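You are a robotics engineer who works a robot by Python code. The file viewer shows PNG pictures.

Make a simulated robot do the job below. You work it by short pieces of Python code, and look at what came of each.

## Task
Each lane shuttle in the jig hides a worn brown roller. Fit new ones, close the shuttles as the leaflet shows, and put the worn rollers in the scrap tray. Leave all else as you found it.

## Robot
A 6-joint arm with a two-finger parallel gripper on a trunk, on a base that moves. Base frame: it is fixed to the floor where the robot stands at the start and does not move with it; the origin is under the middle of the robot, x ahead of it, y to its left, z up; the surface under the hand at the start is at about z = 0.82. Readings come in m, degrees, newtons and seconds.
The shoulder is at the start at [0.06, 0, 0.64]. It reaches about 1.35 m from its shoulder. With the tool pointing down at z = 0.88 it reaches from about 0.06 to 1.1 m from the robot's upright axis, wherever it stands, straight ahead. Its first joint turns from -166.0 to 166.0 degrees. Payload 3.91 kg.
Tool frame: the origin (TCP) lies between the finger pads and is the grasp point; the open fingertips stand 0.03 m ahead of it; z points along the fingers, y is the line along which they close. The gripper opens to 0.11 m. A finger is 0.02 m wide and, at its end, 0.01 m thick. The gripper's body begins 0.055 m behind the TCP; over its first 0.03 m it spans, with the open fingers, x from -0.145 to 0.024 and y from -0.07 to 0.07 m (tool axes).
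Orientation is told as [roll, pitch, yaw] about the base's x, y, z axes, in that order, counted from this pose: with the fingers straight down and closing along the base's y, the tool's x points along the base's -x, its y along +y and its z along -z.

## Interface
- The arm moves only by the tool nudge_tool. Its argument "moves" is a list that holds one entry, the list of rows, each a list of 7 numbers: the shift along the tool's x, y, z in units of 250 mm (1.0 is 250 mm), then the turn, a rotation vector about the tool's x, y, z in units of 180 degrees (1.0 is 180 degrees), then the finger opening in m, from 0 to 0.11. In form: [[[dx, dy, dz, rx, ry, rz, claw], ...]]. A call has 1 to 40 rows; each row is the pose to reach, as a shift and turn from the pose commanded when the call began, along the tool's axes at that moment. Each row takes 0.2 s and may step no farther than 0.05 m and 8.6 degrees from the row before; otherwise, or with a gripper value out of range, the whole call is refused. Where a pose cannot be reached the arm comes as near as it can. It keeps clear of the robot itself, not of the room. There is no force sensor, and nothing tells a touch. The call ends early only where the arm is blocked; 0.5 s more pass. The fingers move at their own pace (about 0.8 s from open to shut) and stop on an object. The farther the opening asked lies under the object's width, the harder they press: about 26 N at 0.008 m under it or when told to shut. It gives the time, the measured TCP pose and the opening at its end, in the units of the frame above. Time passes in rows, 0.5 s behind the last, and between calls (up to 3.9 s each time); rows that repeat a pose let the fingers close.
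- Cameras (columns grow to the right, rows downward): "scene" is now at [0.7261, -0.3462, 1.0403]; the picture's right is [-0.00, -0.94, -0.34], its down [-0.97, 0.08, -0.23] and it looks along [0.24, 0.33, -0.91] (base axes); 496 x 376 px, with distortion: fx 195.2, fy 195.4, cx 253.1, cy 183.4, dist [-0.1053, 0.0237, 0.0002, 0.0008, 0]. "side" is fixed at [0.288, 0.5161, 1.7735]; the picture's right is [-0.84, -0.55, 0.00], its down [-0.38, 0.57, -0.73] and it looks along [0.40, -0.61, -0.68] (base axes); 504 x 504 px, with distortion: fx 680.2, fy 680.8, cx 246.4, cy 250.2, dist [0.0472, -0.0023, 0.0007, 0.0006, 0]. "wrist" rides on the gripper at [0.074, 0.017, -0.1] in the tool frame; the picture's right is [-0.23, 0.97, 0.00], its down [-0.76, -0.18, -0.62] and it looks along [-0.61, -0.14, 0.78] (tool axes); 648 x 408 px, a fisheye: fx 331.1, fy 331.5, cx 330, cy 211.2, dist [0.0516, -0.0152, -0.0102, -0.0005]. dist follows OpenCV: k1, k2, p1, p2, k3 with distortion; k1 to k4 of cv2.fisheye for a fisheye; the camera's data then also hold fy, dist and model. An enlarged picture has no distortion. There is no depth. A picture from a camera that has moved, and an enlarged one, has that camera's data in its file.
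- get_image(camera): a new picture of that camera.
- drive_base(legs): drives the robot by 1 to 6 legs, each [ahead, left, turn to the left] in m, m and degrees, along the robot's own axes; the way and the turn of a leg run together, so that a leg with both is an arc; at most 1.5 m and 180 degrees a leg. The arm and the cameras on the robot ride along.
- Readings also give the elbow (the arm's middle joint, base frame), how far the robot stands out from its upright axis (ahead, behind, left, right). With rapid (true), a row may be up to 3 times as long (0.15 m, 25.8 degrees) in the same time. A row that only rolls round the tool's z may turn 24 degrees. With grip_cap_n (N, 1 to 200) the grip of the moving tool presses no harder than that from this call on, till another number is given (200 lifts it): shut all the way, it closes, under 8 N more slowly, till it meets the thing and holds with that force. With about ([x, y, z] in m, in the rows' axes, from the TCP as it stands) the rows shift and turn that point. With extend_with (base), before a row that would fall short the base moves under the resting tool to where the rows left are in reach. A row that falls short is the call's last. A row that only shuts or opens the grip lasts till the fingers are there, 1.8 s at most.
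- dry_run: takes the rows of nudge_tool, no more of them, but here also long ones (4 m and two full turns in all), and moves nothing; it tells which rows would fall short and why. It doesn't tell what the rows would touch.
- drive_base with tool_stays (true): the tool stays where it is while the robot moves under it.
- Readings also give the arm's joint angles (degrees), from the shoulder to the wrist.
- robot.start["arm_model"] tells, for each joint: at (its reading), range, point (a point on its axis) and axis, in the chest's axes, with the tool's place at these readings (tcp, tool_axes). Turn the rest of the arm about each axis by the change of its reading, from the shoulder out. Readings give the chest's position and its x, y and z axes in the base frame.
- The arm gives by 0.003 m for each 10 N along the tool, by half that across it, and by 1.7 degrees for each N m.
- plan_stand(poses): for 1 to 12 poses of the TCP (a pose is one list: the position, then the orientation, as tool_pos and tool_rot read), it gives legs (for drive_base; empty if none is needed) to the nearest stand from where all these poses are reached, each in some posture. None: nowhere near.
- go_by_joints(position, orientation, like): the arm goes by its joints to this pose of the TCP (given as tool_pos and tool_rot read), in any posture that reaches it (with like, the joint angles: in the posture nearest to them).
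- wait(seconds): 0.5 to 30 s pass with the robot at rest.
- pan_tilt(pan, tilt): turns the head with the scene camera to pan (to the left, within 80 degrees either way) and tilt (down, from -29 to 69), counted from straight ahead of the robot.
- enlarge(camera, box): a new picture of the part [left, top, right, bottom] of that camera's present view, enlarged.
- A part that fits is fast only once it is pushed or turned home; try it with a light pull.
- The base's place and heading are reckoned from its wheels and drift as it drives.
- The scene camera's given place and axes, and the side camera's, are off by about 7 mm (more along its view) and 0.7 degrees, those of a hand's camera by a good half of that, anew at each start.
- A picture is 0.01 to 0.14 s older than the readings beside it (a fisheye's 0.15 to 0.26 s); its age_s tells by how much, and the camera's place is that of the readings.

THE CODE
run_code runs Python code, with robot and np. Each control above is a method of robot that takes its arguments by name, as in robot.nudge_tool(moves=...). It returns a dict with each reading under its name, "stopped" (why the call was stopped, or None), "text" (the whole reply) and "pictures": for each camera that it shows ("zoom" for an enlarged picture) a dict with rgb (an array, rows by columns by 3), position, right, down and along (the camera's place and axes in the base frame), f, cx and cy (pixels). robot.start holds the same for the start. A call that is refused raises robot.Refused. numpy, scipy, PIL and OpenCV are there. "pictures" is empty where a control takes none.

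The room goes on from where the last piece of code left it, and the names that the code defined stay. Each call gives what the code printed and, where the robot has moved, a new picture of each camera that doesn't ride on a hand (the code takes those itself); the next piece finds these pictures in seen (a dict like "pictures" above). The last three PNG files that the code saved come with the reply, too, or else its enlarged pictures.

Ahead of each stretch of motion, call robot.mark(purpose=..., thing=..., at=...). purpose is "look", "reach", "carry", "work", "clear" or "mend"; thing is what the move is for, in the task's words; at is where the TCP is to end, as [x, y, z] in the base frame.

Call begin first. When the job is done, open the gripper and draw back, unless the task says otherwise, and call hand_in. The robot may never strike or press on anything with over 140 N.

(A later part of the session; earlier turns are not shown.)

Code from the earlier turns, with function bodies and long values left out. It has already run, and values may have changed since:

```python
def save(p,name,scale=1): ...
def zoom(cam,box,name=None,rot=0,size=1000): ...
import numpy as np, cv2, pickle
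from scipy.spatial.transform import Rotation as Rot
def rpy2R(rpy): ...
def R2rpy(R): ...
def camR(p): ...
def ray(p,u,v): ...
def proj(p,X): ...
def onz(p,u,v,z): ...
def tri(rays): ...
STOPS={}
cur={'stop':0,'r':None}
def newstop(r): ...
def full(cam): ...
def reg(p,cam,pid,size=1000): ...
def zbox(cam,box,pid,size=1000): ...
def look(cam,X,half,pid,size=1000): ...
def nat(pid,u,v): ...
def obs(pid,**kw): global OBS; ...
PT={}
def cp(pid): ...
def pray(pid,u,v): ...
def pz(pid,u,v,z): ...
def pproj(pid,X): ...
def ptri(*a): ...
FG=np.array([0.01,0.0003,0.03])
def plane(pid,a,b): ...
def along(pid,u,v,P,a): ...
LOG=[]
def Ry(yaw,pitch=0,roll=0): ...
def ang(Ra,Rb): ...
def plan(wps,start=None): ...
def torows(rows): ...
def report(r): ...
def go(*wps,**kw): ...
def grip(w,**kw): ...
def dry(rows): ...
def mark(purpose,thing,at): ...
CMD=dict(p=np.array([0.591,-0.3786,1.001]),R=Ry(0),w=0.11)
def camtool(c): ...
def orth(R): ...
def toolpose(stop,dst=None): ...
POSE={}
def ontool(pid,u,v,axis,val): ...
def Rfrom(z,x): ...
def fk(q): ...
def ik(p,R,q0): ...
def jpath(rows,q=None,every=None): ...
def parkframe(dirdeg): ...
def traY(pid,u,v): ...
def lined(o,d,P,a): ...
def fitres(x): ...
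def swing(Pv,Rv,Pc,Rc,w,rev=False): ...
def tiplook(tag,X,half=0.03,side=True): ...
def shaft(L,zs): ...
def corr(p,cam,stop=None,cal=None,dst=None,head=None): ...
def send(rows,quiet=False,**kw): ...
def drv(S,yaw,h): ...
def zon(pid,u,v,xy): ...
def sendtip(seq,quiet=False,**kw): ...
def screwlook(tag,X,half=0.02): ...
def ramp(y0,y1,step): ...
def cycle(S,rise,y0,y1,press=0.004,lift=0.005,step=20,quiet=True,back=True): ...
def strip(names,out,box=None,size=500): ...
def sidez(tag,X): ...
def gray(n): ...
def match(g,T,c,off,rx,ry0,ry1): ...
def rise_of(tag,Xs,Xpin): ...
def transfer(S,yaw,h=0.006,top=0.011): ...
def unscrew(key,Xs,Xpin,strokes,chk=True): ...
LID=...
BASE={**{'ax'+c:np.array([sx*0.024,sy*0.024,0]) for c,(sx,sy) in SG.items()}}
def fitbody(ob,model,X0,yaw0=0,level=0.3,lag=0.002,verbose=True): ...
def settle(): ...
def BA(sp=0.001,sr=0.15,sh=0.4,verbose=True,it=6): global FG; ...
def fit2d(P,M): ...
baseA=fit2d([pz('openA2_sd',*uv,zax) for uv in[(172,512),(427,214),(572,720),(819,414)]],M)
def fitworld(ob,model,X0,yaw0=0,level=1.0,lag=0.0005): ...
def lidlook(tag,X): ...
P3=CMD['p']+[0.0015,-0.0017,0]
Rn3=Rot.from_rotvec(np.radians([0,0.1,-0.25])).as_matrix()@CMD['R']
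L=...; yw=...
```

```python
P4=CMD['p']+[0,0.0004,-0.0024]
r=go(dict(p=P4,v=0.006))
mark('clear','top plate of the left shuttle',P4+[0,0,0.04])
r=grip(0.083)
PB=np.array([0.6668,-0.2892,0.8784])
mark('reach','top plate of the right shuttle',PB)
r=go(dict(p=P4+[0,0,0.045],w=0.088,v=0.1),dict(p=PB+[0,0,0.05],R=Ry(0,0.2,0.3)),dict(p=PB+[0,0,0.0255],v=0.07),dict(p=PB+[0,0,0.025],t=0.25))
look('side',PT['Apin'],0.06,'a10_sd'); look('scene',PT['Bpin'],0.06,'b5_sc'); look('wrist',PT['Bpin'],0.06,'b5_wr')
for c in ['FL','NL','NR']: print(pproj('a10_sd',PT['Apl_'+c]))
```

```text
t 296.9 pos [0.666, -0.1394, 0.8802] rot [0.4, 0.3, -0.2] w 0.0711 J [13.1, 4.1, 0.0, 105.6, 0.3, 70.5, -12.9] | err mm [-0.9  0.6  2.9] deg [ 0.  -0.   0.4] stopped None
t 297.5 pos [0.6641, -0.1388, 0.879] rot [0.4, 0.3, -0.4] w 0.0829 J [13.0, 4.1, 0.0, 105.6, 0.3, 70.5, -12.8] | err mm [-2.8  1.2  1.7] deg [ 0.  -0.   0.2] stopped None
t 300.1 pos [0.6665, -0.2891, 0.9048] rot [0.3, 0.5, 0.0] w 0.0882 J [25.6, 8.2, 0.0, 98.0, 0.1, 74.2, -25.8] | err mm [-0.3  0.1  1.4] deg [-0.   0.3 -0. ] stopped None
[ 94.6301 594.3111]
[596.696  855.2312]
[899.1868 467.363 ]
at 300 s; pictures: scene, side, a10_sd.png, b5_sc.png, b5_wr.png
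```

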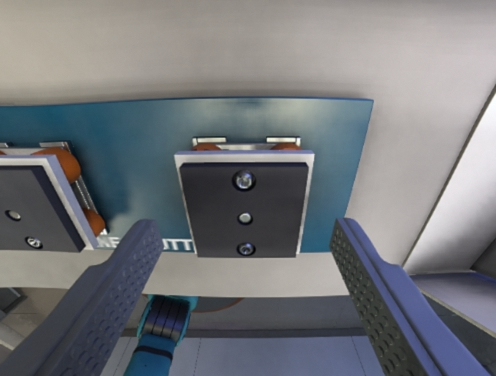

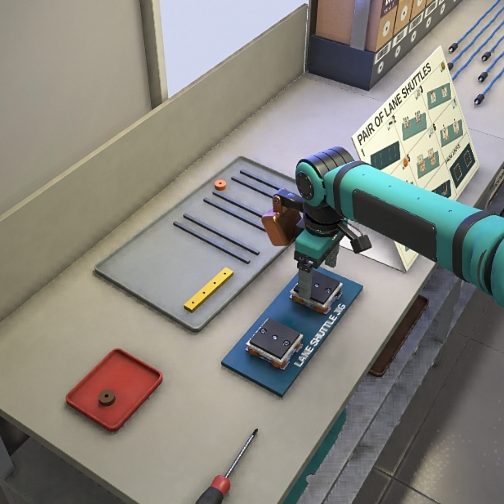

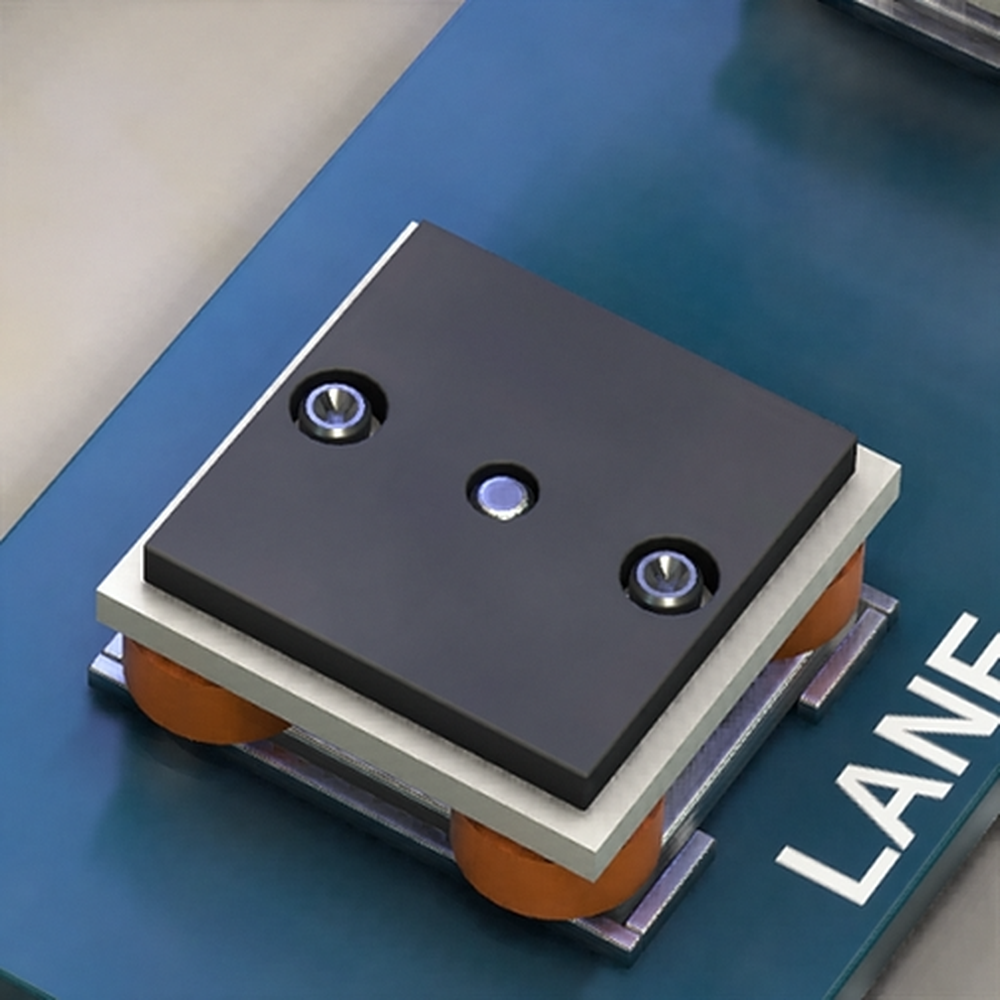

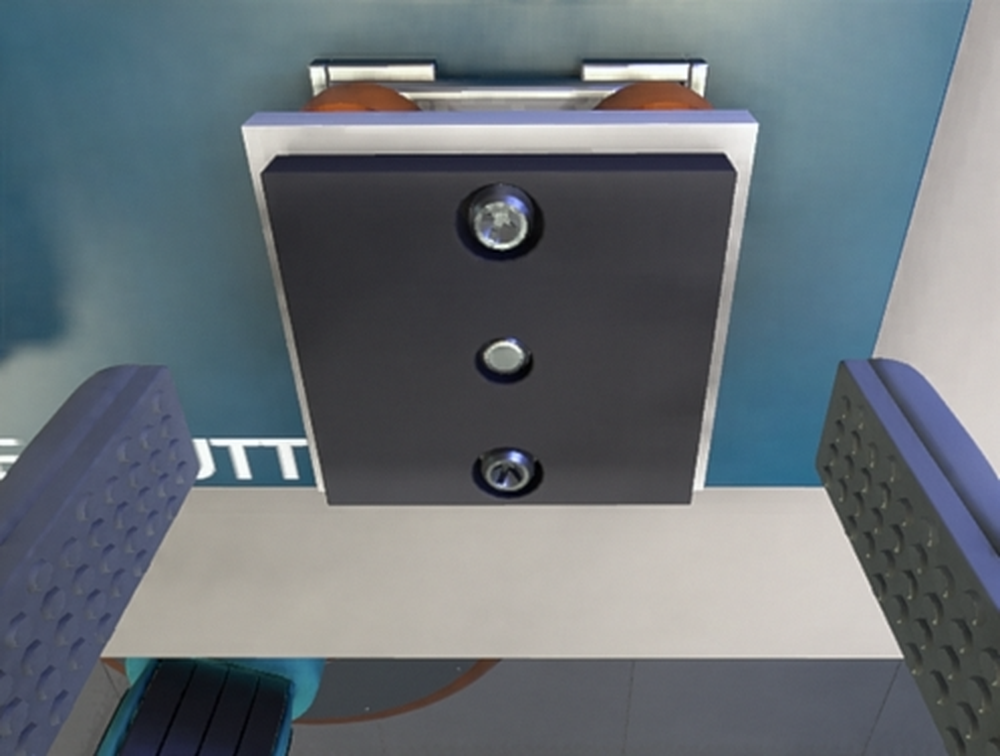

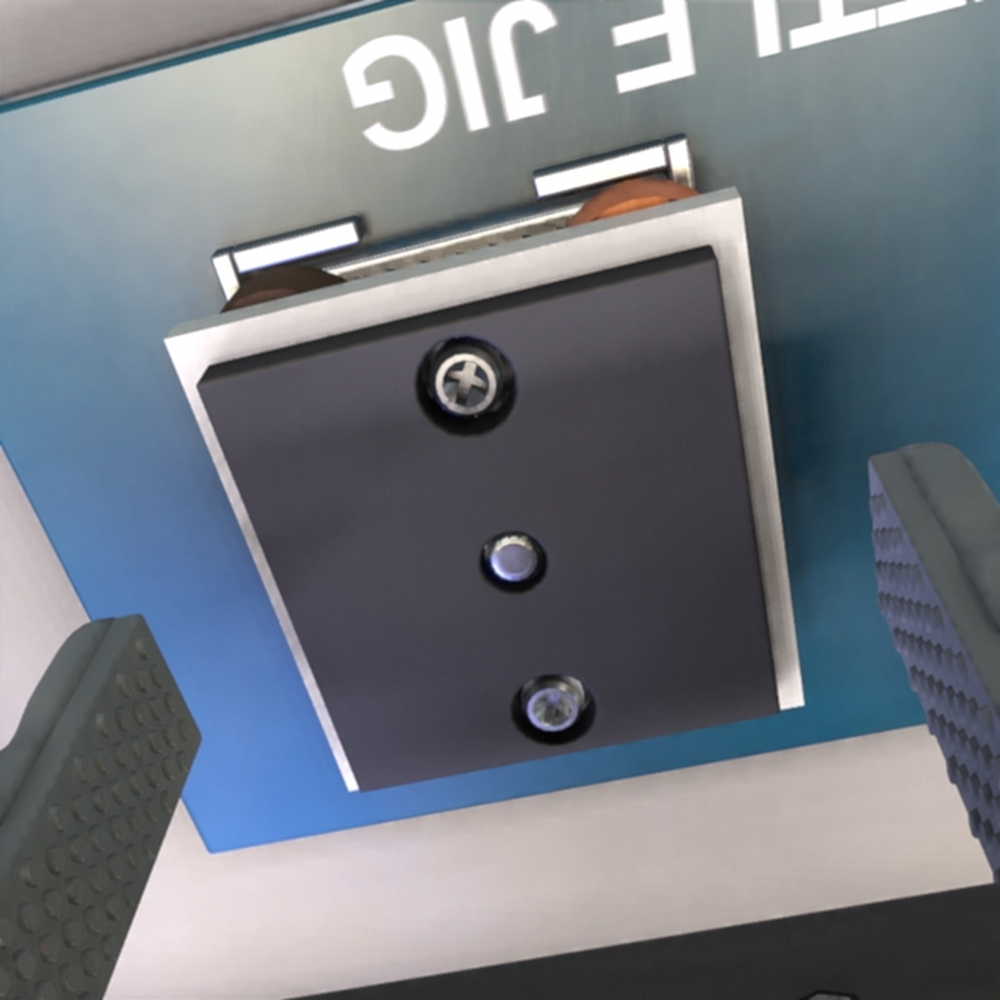

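```python
import inspect
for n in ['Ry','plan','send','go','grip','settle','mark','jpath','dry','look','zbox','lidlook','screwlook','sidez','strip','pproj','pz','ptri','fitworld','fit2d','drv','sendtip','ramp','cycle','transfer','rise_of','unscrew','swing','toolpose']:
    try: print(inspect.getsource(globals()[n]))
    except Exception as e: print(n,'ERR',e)
ob={'b5_sc':{'plFL':(242,126),'plFR':(758,124),'plNL':(318,492),'plNR':(703,490),'pdFL':(262,173),'pdFR':(737,171),'pdNL':(328,504),'pdNR':(691,503),'pin':(504,355),(-1,1):(167,366),(-1,-1):(840,361)},
'b5_wr':{'plNR':(164,340),'plNL':(741,197),'plFL':(804,706),'plFR':(348,791),'pdNR':(197,384),'pdNL':(716,259),'pin':(513,560)}}
fitbody(ob,LID,[0.6648,-0.2891,0.8542])
```

```text
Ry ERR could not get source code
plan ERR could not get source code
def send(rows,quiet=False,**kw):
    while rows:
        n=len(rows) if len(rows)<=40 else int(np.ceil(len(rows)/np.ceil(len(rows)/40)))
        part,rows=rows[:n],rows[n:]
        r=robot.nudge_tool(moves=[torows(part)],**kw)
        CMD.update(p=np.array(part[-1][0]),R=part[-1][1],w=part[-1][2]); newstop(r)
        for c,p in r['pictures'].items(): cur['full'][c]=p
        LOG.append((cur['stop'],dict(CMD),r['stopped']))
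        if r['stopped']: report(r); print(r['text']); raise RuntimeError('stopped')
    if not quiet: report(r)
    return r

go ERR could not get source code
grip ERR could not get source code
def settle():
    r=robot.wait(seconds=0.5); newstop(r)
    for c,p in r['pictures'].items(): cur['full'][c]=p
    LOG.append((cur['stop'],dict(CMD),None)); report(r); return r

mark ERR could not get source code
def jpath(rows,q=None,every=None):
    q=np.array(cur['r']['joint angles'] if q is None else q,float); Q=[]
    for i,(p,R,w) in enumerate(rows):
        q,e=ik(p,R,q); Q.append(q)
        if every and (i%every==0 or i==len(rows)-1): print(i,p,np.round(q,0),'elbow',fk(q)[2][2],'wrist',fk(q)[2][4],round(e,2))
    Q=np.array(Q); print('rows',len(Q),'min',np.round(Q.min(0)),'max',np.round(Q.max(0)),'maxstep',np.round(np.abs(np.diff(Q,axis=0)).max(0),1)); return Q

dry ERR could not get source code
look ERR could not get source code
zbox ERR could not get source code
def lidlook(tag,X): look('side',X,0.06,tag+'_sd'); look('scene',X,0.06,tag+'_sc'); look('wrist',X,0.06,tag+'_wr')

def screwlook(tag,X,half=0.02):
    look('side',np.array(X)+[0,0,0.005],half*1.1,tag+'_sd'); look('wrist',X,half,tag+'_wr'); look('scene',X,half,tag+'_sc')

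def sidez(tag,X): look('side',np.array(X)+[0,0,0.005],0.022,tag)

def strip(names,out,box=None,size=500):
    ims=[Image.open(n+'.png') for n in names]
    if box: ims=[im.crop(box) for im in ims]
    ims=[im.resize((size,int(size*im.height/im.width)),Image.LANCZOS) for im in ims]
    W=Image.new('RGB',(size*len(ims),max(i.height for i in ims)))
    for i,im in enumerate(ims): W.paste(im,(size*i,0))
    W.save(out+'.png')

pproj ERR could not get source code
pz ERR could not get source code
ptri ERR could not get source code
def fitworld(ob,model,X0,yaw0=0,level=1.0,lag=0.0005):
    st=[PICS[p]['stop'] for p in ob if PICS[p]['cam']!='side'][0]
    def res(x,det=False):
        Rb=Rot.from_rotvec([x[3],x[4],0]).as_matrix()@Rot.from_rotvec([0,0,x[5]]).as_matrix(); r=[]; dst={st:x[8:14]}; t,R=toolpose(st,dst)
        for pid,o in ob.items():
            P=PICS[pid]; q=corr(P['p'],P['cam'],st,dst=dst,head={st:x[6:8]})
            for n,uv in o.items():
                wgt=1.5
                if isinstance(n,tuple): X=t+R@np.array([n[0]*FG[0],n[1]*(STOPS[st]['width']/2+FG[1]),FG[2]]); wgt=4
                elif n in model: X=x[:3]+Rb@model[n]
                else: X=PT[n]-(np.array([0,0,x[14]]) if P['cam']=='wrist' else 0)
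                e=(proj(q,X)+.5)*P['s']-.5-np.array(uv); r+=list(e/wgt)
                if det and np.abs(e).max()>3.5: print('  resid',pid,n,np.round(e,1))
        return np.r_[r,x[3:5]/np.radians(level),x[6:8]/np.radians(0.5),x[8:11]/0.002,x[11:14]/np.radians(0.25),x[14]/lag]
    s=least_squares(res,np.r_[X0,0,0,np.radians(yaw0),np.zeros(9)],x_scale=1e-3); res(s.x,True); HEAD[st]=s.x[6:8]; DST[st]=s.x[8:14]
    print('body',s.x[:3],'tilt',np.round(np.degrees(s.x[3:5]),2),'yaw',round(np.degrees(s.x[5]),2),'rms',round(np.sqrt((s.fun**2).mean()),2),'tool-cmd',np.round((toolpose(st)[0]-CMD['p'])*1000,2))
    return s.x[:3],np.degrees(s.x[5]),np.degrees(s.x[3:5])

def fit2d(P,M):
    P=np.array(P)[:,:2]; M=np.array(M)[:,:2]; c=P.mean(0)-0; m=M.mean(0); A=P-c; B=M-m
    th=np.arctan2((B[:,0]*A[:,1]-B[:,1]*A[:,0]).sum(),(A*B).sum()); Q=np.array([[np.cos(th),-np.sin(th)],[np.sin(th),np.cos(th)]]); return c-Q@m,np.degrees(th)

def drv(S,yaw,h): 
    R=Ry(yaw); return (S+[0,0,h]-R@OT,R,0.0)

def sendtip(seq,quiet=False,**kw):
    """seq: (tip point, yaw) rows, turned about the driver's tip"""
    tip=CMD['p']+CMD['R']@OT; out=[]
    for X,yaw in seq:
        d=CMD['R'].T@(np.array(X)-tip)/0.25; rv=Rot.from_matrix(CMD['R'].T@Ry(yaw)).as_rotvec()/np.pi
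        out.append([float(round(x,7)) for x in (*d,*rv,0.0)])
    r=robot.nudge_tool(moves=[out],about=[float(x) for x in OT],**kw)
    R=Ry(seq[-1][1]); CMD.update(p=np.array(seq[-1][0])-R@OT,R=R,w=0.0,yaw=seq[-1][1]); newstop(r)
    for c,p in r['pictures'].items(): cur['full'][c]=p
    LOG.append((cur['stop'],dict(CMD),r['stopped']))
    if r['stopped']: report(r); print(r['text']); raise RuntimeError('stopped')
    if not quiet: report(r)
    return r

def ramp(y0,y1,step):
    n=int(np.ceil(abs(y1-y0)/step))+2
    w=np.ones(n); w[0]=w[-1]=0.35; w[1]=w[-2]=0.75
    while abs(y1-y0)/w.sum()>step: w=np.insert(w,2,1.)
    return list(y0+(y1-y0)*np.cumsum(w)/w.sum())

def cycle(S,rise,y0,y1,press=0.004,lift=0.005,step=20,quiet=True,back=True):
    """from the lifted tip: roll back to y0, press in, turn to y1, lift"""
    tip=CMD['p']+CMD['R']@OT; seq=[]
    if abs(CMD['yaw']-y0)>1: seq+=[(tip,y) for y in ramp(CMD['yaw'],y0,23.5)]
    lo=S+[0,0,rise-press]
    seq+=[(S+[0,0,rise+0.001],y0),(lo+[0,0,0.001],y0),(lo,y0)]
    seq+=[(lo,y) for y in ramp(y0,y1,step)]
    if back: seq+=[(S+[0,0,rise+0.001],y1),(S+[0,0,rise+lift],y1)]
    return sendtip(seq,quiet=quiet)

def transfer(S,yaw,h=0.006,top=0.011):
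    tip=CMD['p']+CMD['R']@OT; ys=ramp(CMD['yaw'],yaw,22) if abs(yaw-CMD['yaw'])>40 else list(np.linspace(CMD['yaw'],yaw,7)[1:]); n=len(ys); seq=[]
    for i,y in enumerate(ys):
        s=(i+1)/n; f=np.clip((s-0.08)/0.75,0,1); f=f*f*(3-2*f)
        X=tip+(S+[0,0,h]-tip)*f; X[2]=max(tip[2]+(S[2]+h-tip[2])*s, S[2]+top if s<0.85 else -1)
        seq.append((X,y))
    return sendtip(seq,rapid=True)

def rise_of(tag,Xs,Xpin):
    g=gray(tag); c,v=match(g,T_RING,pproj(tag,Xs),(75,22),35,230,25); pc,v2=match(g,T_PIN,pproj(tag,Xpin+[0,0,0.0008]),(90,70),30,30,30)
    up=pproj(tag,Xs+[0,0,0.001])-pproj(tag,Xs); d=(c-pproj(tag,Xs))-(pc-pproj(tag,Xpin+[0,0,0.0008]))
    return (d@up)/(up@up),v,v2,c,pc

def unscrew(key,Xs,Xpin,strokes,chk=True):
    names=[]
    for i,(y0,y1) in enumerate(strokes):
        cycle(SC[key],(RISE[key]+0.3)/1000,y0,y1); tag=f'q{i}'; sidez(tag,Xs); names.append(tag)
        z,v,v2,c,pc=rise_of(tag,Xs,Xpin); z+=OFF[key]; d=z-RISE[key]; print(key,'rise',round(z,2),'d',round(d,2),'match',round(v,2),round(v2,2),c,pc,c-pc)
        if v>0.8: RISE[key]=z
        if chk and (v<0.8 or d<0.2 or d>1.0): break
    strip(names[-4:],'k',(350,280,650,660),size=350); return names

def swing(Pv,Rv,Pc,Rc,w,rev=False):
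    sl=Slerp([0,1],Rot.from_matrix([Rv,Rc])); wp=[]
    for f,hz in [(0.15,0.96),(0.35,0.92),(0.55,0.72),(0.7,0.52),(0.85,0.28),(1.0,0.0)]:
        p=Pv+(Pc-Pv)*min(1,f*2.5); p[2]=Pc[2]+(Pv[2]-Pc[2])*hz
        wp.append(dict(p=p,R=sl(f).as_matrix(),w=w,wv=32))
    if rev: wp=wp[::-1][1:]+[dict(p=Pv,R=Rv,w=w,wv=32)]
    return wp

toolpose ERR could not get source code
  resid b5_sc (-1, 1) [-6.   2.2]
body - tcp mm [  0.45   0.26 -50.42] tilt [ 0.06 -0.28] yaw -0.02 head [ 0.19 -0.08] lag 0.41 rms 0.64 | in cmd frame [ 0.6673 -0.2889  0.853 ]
at 300 s; pictures: none, as the robot has not moved
```

```python
Rl=Ry(0,0.2,0.3)
rows=plan([dict(p=np.array([0.6671,-0.2889,0.888]),R=Rl,w=0.083,v=0.06),dict(p=np.array([0.6671,-0.2889,0.878]),R=Rl,w=0.083,v=0.03)])
for r in rows: print(r[0],r[2])
for l in LOG[-32:]: print(l[0],l[1]['p'],np.round(Rot.from_matrix(l[1]['R']@Ry(0).T).as_euler('xyz',degrees=True),1),l[1]['w'],STOPS[l[0]]['width'] if l[0] in STOPS else None)
import dis
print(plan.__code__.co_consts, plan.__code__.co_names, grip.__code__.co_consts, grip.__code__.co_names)
```

```text
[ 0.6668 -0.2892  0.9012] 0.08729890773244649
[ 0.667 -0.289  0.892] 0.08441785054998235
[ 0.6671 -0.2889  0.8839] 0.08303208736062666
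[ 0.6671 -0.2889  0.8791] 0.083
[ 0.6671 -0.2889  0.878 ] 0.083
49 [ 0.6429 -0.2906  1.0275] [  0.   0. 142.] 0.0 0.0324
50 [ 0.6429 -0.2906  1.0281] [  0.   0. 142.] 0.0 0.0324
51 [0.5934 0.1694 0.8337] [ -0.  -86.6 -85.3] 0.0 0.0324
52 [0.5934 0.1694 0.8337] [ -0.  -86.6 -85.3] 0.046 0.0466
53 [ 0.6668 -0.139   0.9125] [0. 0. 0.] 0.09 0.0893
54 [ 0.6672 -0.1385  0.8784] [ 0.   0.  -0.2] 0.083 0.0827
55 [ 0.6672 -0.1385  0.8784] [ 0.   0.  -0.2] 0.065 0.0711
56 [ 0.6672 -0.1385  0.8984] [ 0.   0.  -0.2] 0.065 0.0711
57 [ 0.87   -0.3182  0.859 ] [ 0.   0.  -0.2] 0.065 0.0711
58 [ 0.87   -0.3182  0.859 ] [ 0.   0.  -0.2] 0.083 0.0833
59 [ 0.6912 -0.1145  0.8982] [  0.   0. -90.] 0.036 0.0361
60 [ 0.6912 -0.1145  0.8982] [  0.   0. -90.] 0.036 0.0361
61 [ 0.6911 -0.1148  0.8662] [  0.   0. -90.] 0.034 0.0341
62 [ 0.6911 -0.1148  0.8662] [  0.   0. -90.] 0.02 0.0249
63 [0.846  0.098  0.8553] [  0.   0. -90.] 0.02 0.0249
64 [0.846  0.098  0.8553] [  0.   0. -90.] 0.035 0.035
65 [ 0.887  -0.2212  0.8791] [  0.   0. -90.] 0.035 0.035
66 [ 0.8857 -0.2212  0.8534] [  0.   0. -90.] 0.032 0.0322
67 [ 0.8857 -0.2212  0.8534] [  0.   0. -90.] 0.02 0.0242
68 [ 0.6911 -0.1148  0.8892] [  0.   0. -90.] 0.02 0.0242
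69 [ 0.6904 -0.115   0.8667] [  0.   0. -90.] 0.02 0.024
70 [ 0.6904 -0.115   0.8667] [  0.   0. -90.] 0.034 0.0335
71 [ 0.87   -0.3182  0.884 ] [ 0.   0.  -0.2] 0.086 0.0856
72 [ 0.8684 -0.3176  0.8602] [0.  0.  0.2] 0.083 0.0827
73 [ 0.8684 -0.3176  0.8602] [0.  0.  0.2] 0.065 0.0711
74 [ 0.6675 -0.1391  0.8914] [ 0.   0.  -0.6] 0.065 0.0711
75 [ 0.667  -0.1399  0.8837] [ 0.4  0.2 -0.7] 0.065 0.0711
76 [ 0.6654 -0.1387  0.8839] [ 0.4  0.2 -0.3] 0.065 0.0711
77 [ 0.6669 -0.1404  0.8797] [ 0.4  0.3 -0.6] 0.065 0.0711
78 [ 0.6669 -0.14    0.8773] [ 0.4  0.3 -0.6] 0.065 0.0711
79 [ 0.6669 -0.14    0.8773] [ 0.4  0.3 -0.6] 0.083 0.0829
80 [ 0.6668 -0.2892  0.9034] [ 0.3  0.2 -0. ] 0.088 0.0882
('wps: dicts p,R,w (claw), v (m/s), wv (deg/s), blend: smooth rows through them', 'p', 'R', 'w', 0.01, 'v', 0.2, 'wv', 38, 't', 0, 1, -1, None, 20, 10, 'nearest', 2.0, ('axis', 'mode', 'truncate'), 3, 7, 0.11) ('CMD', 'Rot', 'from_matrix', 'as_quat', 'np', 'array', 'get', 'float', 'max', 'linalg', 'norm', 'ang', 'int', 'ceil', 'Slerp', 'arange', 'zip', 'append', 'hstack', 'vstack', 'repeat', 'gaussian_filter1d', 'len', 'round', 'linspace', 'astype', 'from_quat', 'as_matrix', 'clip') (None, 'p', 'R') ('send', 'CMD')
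at 300 s; pictures: none, as the robot has not moved
```

```python
PB=np.array([0.6671,-0.2889,0.878]); POSE['lidB']=PB
mark('reach','top plate of the right shuttle',PB)
send(rows)
grip(0.065)
mark('carry','top plate of the right shuttle',[0.87,-0.3182,0.859])
go(dict(p=PB+[0,0,0.008],R=Rl,w=0.065,v=0.015),dict(p=PB+[0,0,0.02],R=Rl,w=0.065,v=0.03))
look('side',PT['Bpin']+[0,0,0.0],0.06,'b6_sd')
```

```text
t 301.4 pos [0.6666, -0.2893, 0.8784] rot [0.4, 0.4, 0.2] w 0.0831 J [25.6, 8.7, 0.0, 99.9, 0.2, 71.7, -25.8] | err mm [-0.5 -0.4  0.4] deg [0.1 0.2 0.2] stopped None
t 302.6 pos [0.6664, -0.2891, 0.8783] rot [0.5, 0.5, 0.2] w 0.0713 J [25.6, 8.7, 0.0, 99.9, 0.2, 71.8, -25.8] | err mm [-0.7 -0.2  0.3] deg [0.2 0.3 0.2] stopped None
t 304.3 pos [0.6657, -0.2879, 0.899] rot [0.5, 0.5, 0.2] w 0.0713 J [25.6, 8.4, 0.0, 98.3, 0.2, 73.8, -25.8] | err mm [-1.4  1.   1. ] deg [0.2 0.3 0.2] stopped None
at 304 s; pictures: scene, side, b6_sd.png
```

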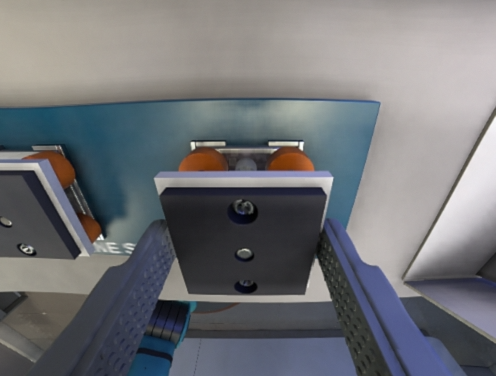

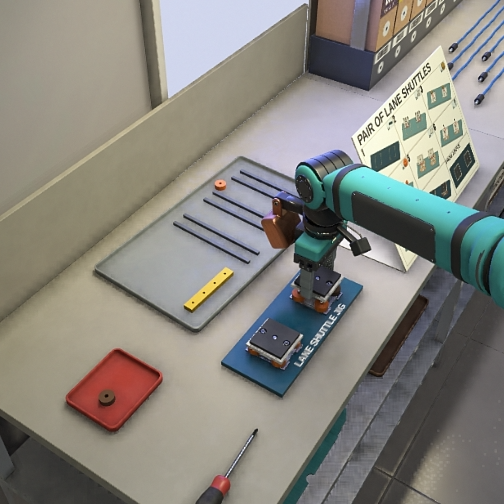

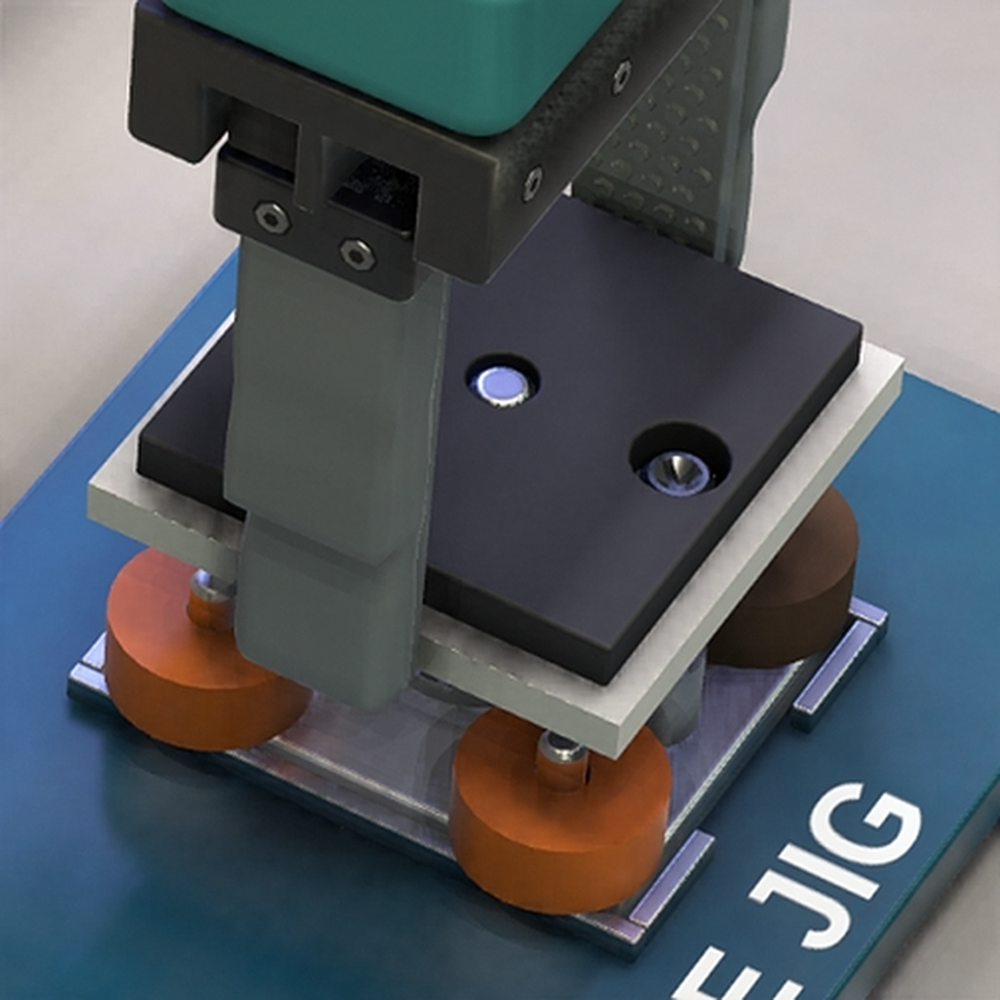

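```python
Pr=POSE['rail']; Rr=Ry(0)
go(dict(p=PB+[0.03,-0.004,0.04],R=Rr,w=0.065,v=0.1),dict(p=Pr+[-0.03,0.004,0.045],R=Rr,w=0.065,v=0.16),dict(p=Pr+[0,0,0.016],R=Rr,w=0.065,v=0.08),dict(p=Pr,R=Rr,w=0.065,v=0.025))
look('side',PT['Bpin']-[0,0,0.012],0.05,'b7_sd')
look('side',[0.868,-0.318,0.835],0.06,'b7_lid')
```

```text
t 307.6 pos [0.8687, -0.3174, 0.8604] rot [0.1, 0.2, 0.1] w 0.0713 J [21.5, 28.0, 0.0, 74.1, 0.0, 77.7, -21.6] | err mm [-1.3  0.8  1.4] deg [0.1 0.2 0.1] stopped None
at 308 s; pictures: scene, side, b7_sd.png, b7_lid.png
```

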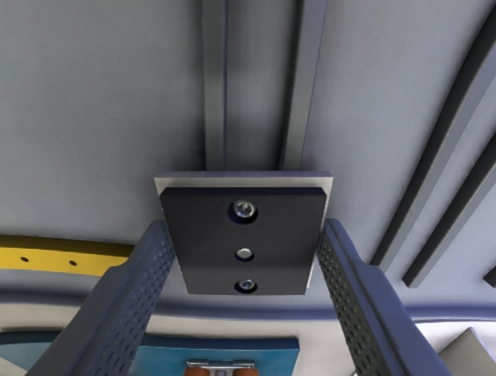

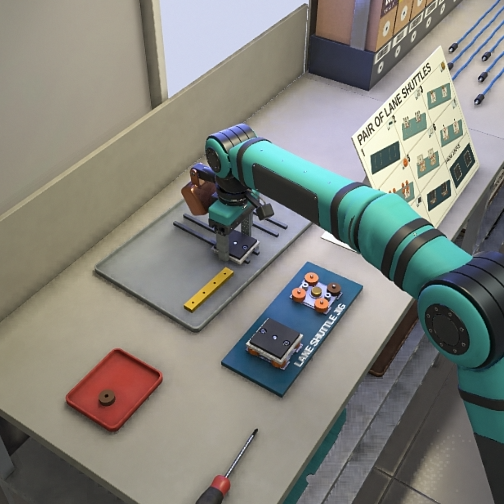

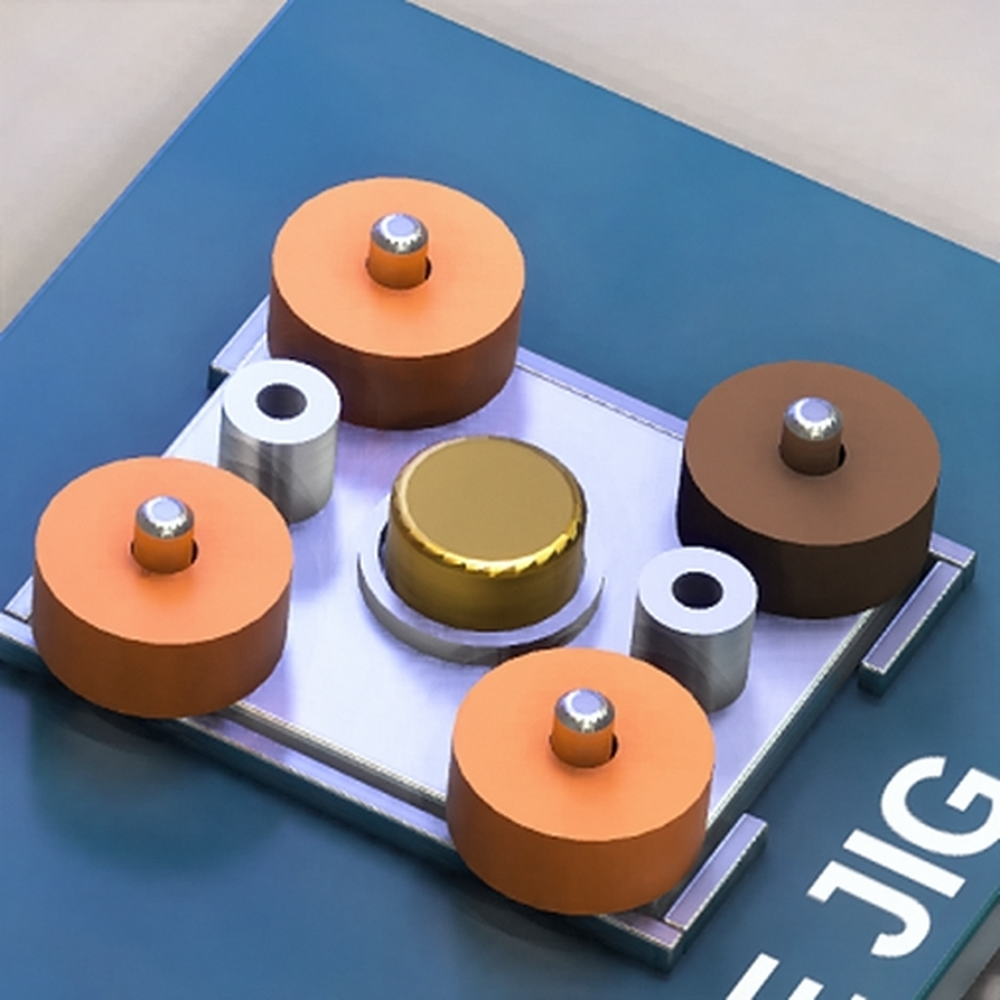

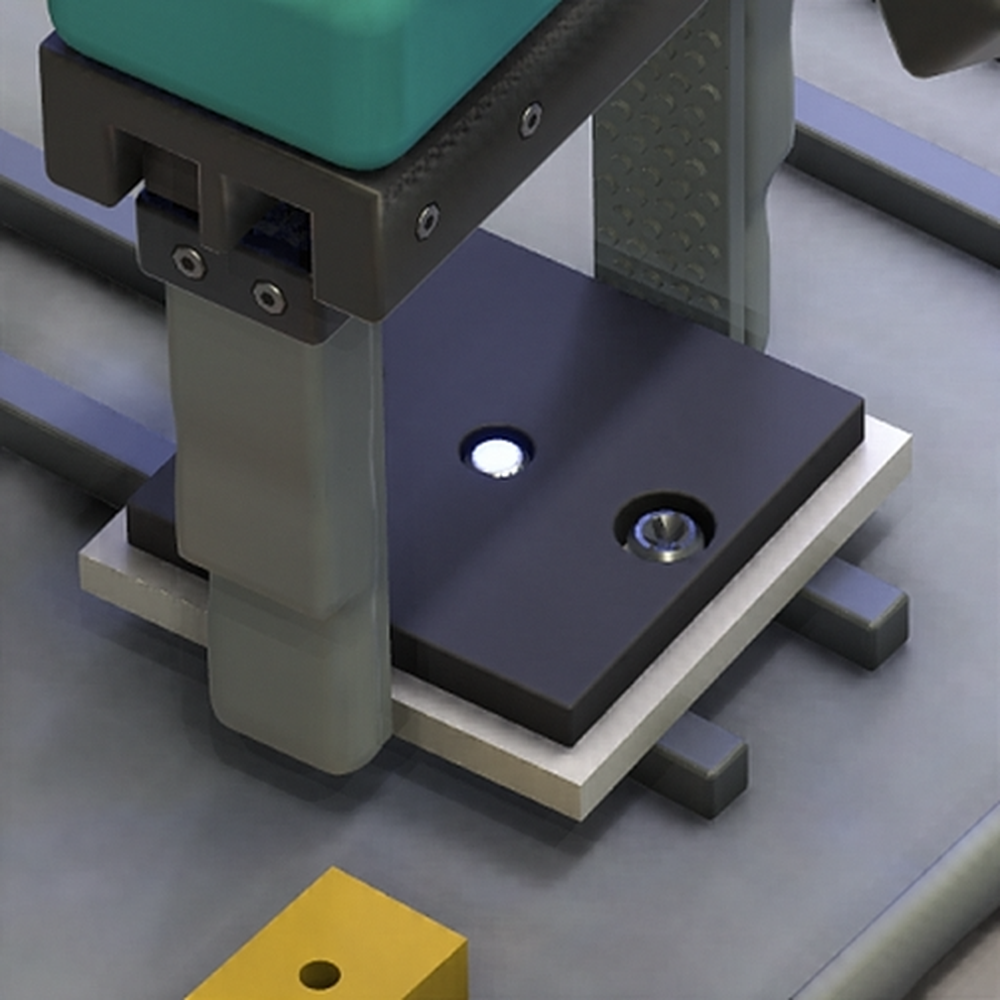

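```python
cl={'axFL':(163,512),'axFR':(398,229),'axNL':(585,705),'axNR':(813,413),'postF':(281,401),'postN':(697,590)}
Pw={k:pz('b7_sd',*v,0.8533+BASE[k][2]) for k,v in cl.items()}
for k,v in Pw.items(): print(k,v)
cB,thB=fit2d(list(Pw.values()),[BASE[k] for k in Pw]); print(cB,thB)
for k in ['Bf_NL','Bf_NR','Bf_FR','Bf_FL']: print(k,pproj('b7_sd',PT[k]))
print(POSE['WA'],PT['axFL'])
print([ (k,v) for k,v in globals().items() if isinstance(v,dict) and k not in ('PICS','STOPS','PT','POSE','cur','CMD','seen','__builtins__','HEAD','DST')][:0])
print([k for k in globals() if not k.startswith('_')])
```

```text
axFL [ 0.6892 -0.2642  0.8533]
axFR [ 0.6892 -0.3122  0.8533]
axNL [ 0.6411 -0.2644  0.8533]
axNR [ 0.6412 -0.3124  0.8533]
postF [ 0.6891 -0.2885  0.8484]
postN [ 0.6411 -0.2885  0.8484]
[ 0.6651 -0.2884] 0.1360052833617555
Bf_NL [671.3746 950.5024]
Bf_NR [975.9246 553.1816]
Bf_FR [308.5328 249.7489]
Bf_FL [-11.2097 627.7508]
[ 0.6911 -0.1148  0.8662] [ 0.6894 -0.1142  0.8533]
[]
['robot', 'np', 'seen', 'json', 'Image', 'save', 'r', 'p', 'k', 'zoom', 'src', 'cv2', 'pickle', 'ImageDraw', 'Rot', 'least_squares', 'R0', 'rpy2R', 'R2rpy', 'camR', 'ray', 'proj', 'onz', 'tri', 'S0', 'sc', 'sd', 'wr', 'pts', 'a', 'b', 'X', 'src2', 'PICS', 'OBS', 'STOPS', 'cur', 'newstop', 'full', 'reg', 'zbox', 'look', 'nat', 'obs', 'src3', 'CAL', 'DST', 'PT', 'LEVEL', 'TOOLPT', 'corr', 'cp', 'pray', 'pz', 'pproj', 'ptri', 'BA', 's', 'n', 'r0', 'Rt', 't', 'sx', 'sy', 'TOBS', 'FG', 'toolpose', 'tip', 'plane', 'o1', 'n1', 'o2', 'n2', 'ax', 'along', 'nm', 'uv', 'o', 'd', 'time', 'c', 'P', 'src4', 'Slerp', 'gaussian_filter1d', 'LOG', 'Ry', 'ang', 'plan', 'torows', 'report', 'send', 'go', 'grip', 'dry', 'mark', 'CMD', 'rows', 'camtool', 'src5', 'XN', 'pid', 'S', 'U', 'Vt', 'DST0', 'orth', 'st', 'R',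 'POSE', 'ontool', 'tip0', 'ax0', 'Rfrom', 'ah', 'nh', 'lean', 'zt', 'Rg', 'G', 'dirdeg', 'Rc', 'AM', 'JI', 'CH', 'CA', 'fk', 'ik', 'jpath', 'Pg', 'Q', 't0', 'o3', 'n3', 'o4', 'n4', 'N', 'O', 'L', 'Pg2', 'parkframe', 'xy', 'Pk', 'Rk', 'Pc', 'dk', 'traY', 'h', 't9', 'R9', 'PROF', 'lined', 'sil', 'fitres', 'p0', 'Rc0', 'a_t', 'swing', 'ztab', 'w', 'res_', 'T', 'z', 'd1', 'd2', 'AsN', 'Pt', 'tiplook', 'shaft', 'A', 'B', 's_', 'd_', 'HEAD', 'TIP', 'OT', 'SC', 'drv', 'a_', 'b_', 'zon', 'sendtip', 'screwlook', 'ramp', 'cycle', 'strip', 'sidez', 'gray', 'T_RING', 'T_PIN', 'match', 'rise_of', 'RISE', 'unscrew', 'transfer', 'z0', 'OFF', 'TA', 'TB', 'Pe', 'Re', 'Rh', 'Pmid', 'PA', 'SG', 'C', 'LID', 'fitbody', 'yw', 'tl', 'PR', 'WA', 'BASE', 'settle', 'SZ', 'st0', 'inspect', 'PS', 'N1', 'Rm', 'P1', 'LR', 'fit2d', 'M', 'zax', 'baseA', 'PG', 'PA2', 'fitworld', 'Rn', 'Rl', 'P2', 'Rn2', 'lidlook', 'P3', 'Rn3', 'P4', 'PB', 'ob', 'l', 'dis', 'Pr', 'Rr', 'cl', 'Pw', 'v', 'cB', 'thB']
at 308 s; pictures: none, as the robot has not moved
```

```python
baseB=(cB,thB)
for k,v in Pw.items(): PT['B'+k]=v
WB=np.array([0.6428,-0.3131,0.8662]); R90=Ry(90)
mark('clear','top plate of the right shuttle',Pr+[0,0,0.03])
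grip(0.083)
mark('reach','worn brown roller of the right shuttle',WB)
rows=plan([dict(p=Pr+[0,0,0.028],R=Rr,w=0.083,v=0.08),dict(p=Pr+[-0.03,0,0.055],R=Ry(10),w=0.07,v=0.12),dict(p=WB+[0.015,0,0.05],R=Ry(88),w=0.036,v=0.15,wv=40),dict(p=WB+[0,0,0.026],R=R90,w=0.035,v=0.06),dict(p=WB+[0,0,0.026],R=R90,w=0.035,t=0.25)])
jpath(rows)
send(rows)
X=PT['BaxNR']
look('scene',X,0.05,'b8_sc'); look('wrist',X,0.05,'b8_wr'); look('side',PT['n2'],0.05,'b8_n2')
```

```text
t 308.2 pos [0.8681, -0.3172, 0.8603] rot [0.2, 0.3, 0.1] w 0.0831 J [21.5, 28.1, 0.0, 74.1, 0.1, 77.9, -21.6] | err mm [-1.9  1.   1.3] deg [0.2 0.3 0.1] stopped None
rows 19 min [  21.    8.    0.   72.   -0.   72. -118.] max [ 28.  29.   0. 100.  -0.  81. -21.] maxstep [0.6 1.9 0.  2.7 0.  1.2 8.6]
t 312.2 pos [0.6416, -0.3107, 0.8938] rot [0.1, -0.4, 89.8] w 0.0351 J [28.3, 7.2, 0.0, 100.2, 0.3, 72.5, -118.2] | err mm [-1.2  2.4  1.6] deg [ 0.4  0.1 -0.2] stopped None
at 312 s; pictures: scene, side, b8_sc.png, b8_wr.png, b8_n2.png
```

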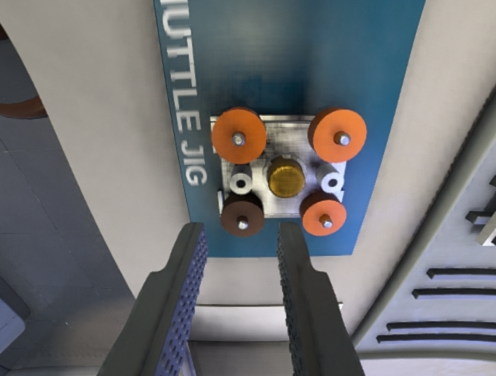

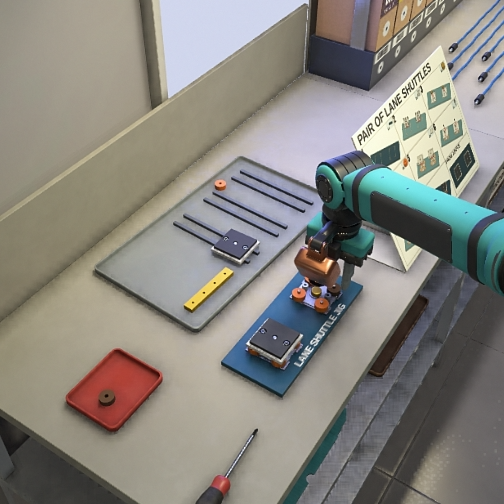

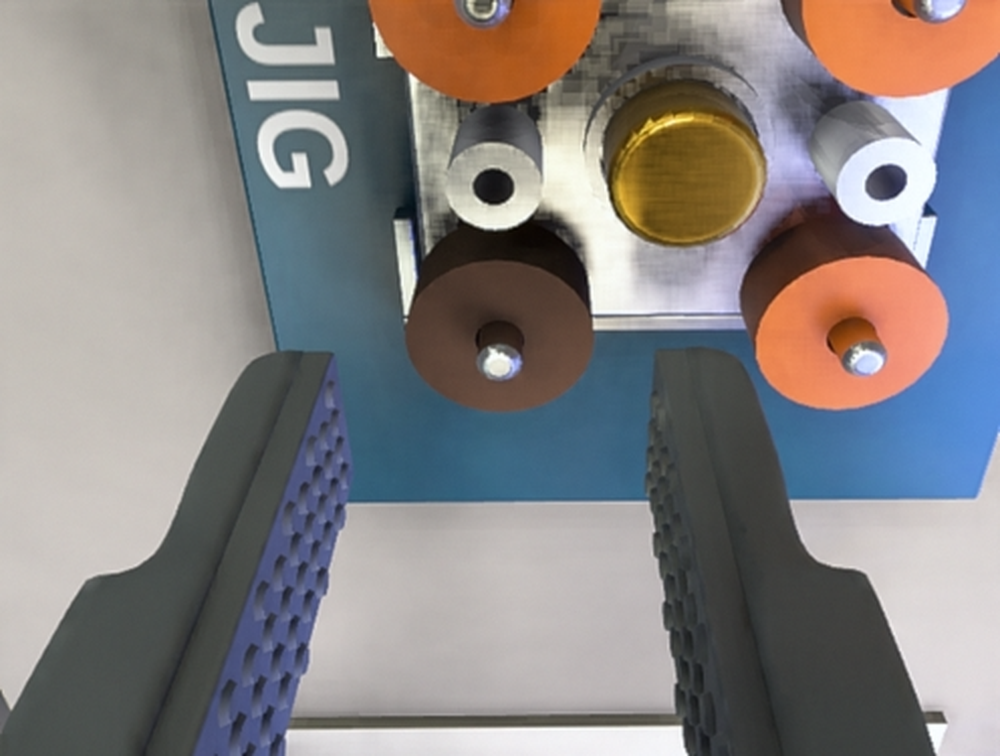

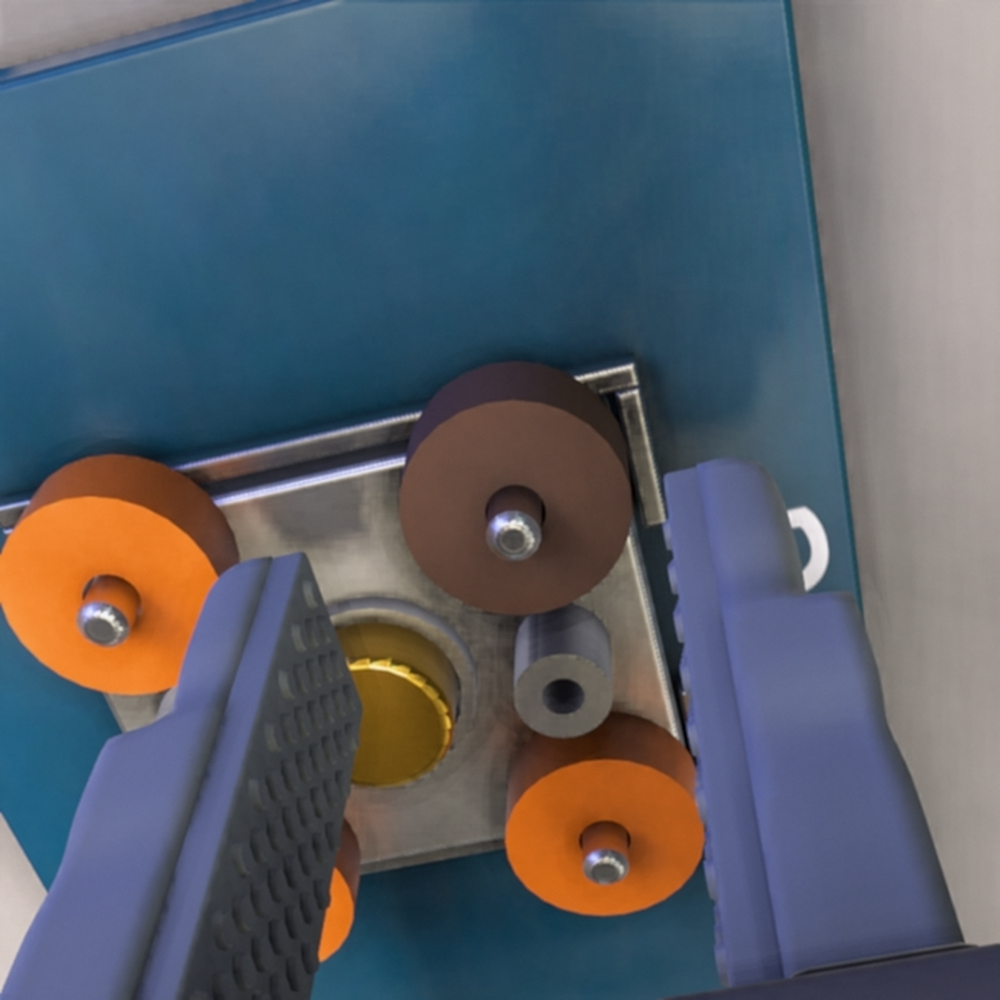

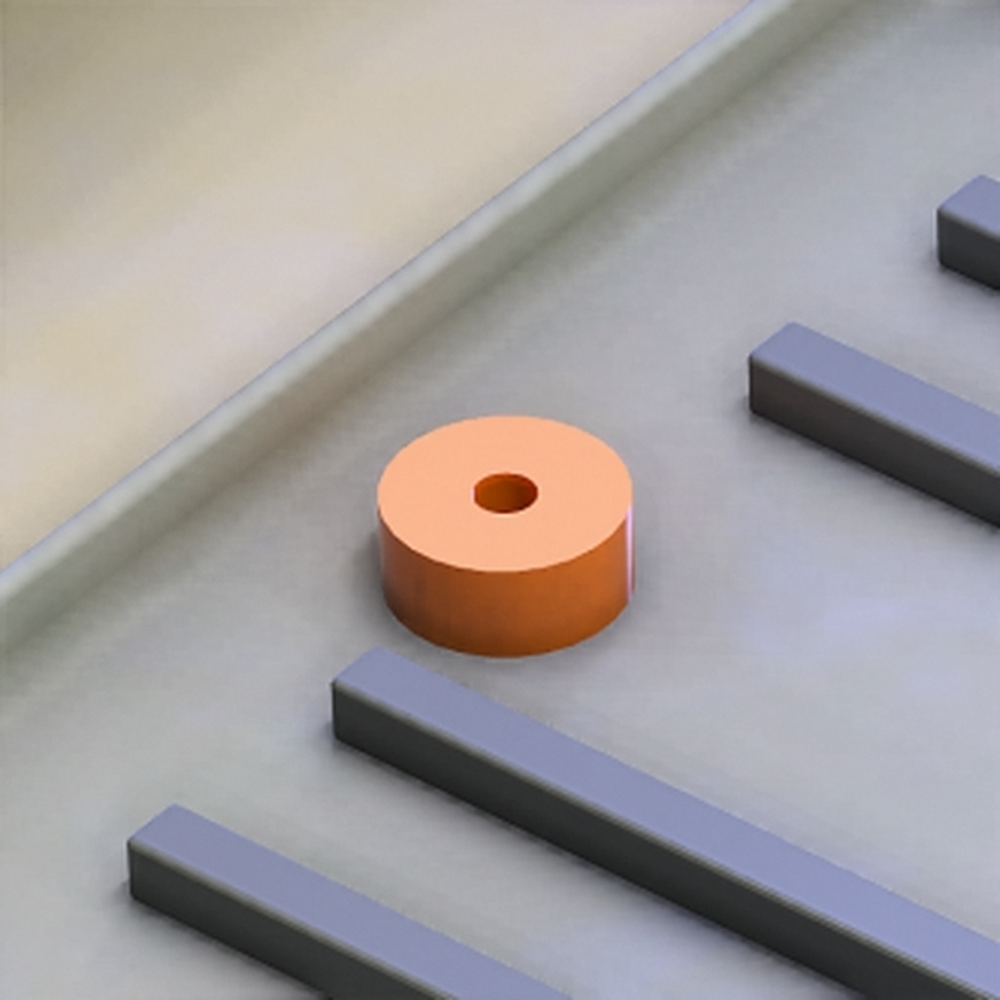

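```python
BN={k:v-BASE['axNR'] for k,v in BASE.items()}
ob={'b8_sc':{'axNR':(499,366),'axFR':(868,361),'postN':(494,186),'postF':(886,181),(-1,-1):(333,353),(-1,1):(657,350)},
    'b8_wr':{'axNR':(514,541),'axFR':(101,628),'axNL':(606,869),'postN':(563,696)}}
t,R=toolpose(cur['stop'])
for sx in (-1,1):
    for sy in (-1,1):
        X=t+R@np.array([sx*FG[0],sy*(0.0351/2+FG[1]),FG[2]]); print(sx,sy,pproj('b8_sc',X),pproj('b8_wr',X))
print('n2',pz('b8_n2',506,493,0.8339))
for uv in [(100,520),(400,275),(700,45)]: print('rim top',pz('b8_n2',*uv,0.828),pz('b8_n2',*uv,0.832))
for uv in [(100,600),(400,355),(700,120)]: print('rim foot',pz('b8_n2',*uv,0.823))
print('r4',pz('b8_n2',377,647,0.8297),'r5',pz('b8_n2',750,357,0.8297))
```

```text
-1 -1 [663.8553 335.0857] [365.0724 710.9335]
-1 1 [342.6468 337.3572] [697.0125 646.1105]
1 -1 [654.2146 461.8302] [306.4982 550.6311]
1 1 [361.6143 463.9317] [663.2822 474.9852]
n2 [ 1.0142 -0.4726  0.8339]
rim top [ 1.0507 -0.4524  0.828 ] [ 1.0475 -0.4482  0.832 ]
rim top [ 1.0492 -0.5032  0.828 ] [ 1.046  -0.4989  0.832 ]
rim top [ 1.0462 -0.5539  0.828 ] [ 1.043  -0.5494  0.832 ]
rim foot [ 1.0468 -0.4467  0.823 ]
rim foot [ 1.0452 -0.4973  0.823 ]
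rim foot [ 1.0425 -0.5485  0.823 ]
r4 [ 1.0137 -0.4491  0.8297] r5 [ 1.0096 -0.5098  0.8297]
at 312 s; pictures: none, as the robot has not moved
```

```python
ob={'b8_sc':{'axNR':(499,366),'axFR':(868,361),'postN':(494,186),'postF':(886,181),(-1,1):(333,353),(-1,-1):(657,350)},
    'b8_wr':{'axNR':(514,541),'axFR':(101,628),'axNL':(606,869),'postN':(563,696),(1,-1):(303,553),(1,1):(665,475)}}
fitbody(ob,BN,PT['BaxNR'])
```

```text
resid b8_sc (-1, 1) [3.5 0. ]
body - tcp mm [ -0.61  -0.73 -40.73] tilt [-0.24 -0.07] yaw 0.42 head [0.54 0.2 ] lag 1.52 rms 0.65 | in cmd frame [ 0.6422 -0.3138  0.8515]
at 312 s; pictures: none, as the robot has not moved
```

```python
WB=np.array([0.6423,-0.3137,0.8662]); POSE['WB']=WB
mark('reach','worn brown roller of the right shuttle',WB)
go(dict(p=WB+[0,0,0.012],R=R90,w=0.034,v=0.06),dict(p=WB,R=R90,w=0.034,v=0.03))
grip(0.02)
look('wrist',PT['BaxNR'],0.04,'b9_wr'); look('scene',PT['BaxNR'],0.04,'b9_sc')
print(cur['r']['text'])
```

```text
t 313.6 pos [0.6399, -0.3136, 0.8684] rot [0.0, -0.4, 89.8] w 0.0351 J [28.5, 7.8, 0.0, 102.3, 0.3, 69.8, -118.3] | err mm [-2.4  0.1  2.2] deg [ 0.4 -0.  -0.2] stopped None
t 314.4 pos [0.6399, -0.3133, 0.8685] rot [0.1, 0.1, 89.8] w 0.0252 J [28.3, 7.8, 0.0, 102.4, -0.2, 69.7, -118.0] | err mm [-2.4  0.4  2.3] deg [-0.1  0.1 -0.2] stopped None
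clock: 314.4
tool_pos: [0.6399, -0.3133, 0.8685]
tool_rot: [0.1, 0.1, 89.8]
width: 0.0252
joint angles: [28.3, 7.8, 0.0, 102.4, -0.2, 69.7, -118.0]
elbow: [0.173, -0.0609, 1.2225]
joints allow a turn about the tool's z of: [290.0, -50.0]
robot x, y, heading: [0.0034, -0.0002, 0.0]
stands out: [0.707, 0.305, 0.305, 0.413]
chest position: [0.0613, -0.001, 0.6388]
chest axes: [[1.0, 0.0, -0.0032], [0.0, 1.0, 0.0012], [0.0032, -0.0012, 1.0]]
head pan, tilt: [0.0, 27.9]
at 314 s; pictures: scene, side, b9_wr.png, b9_sc.png
```

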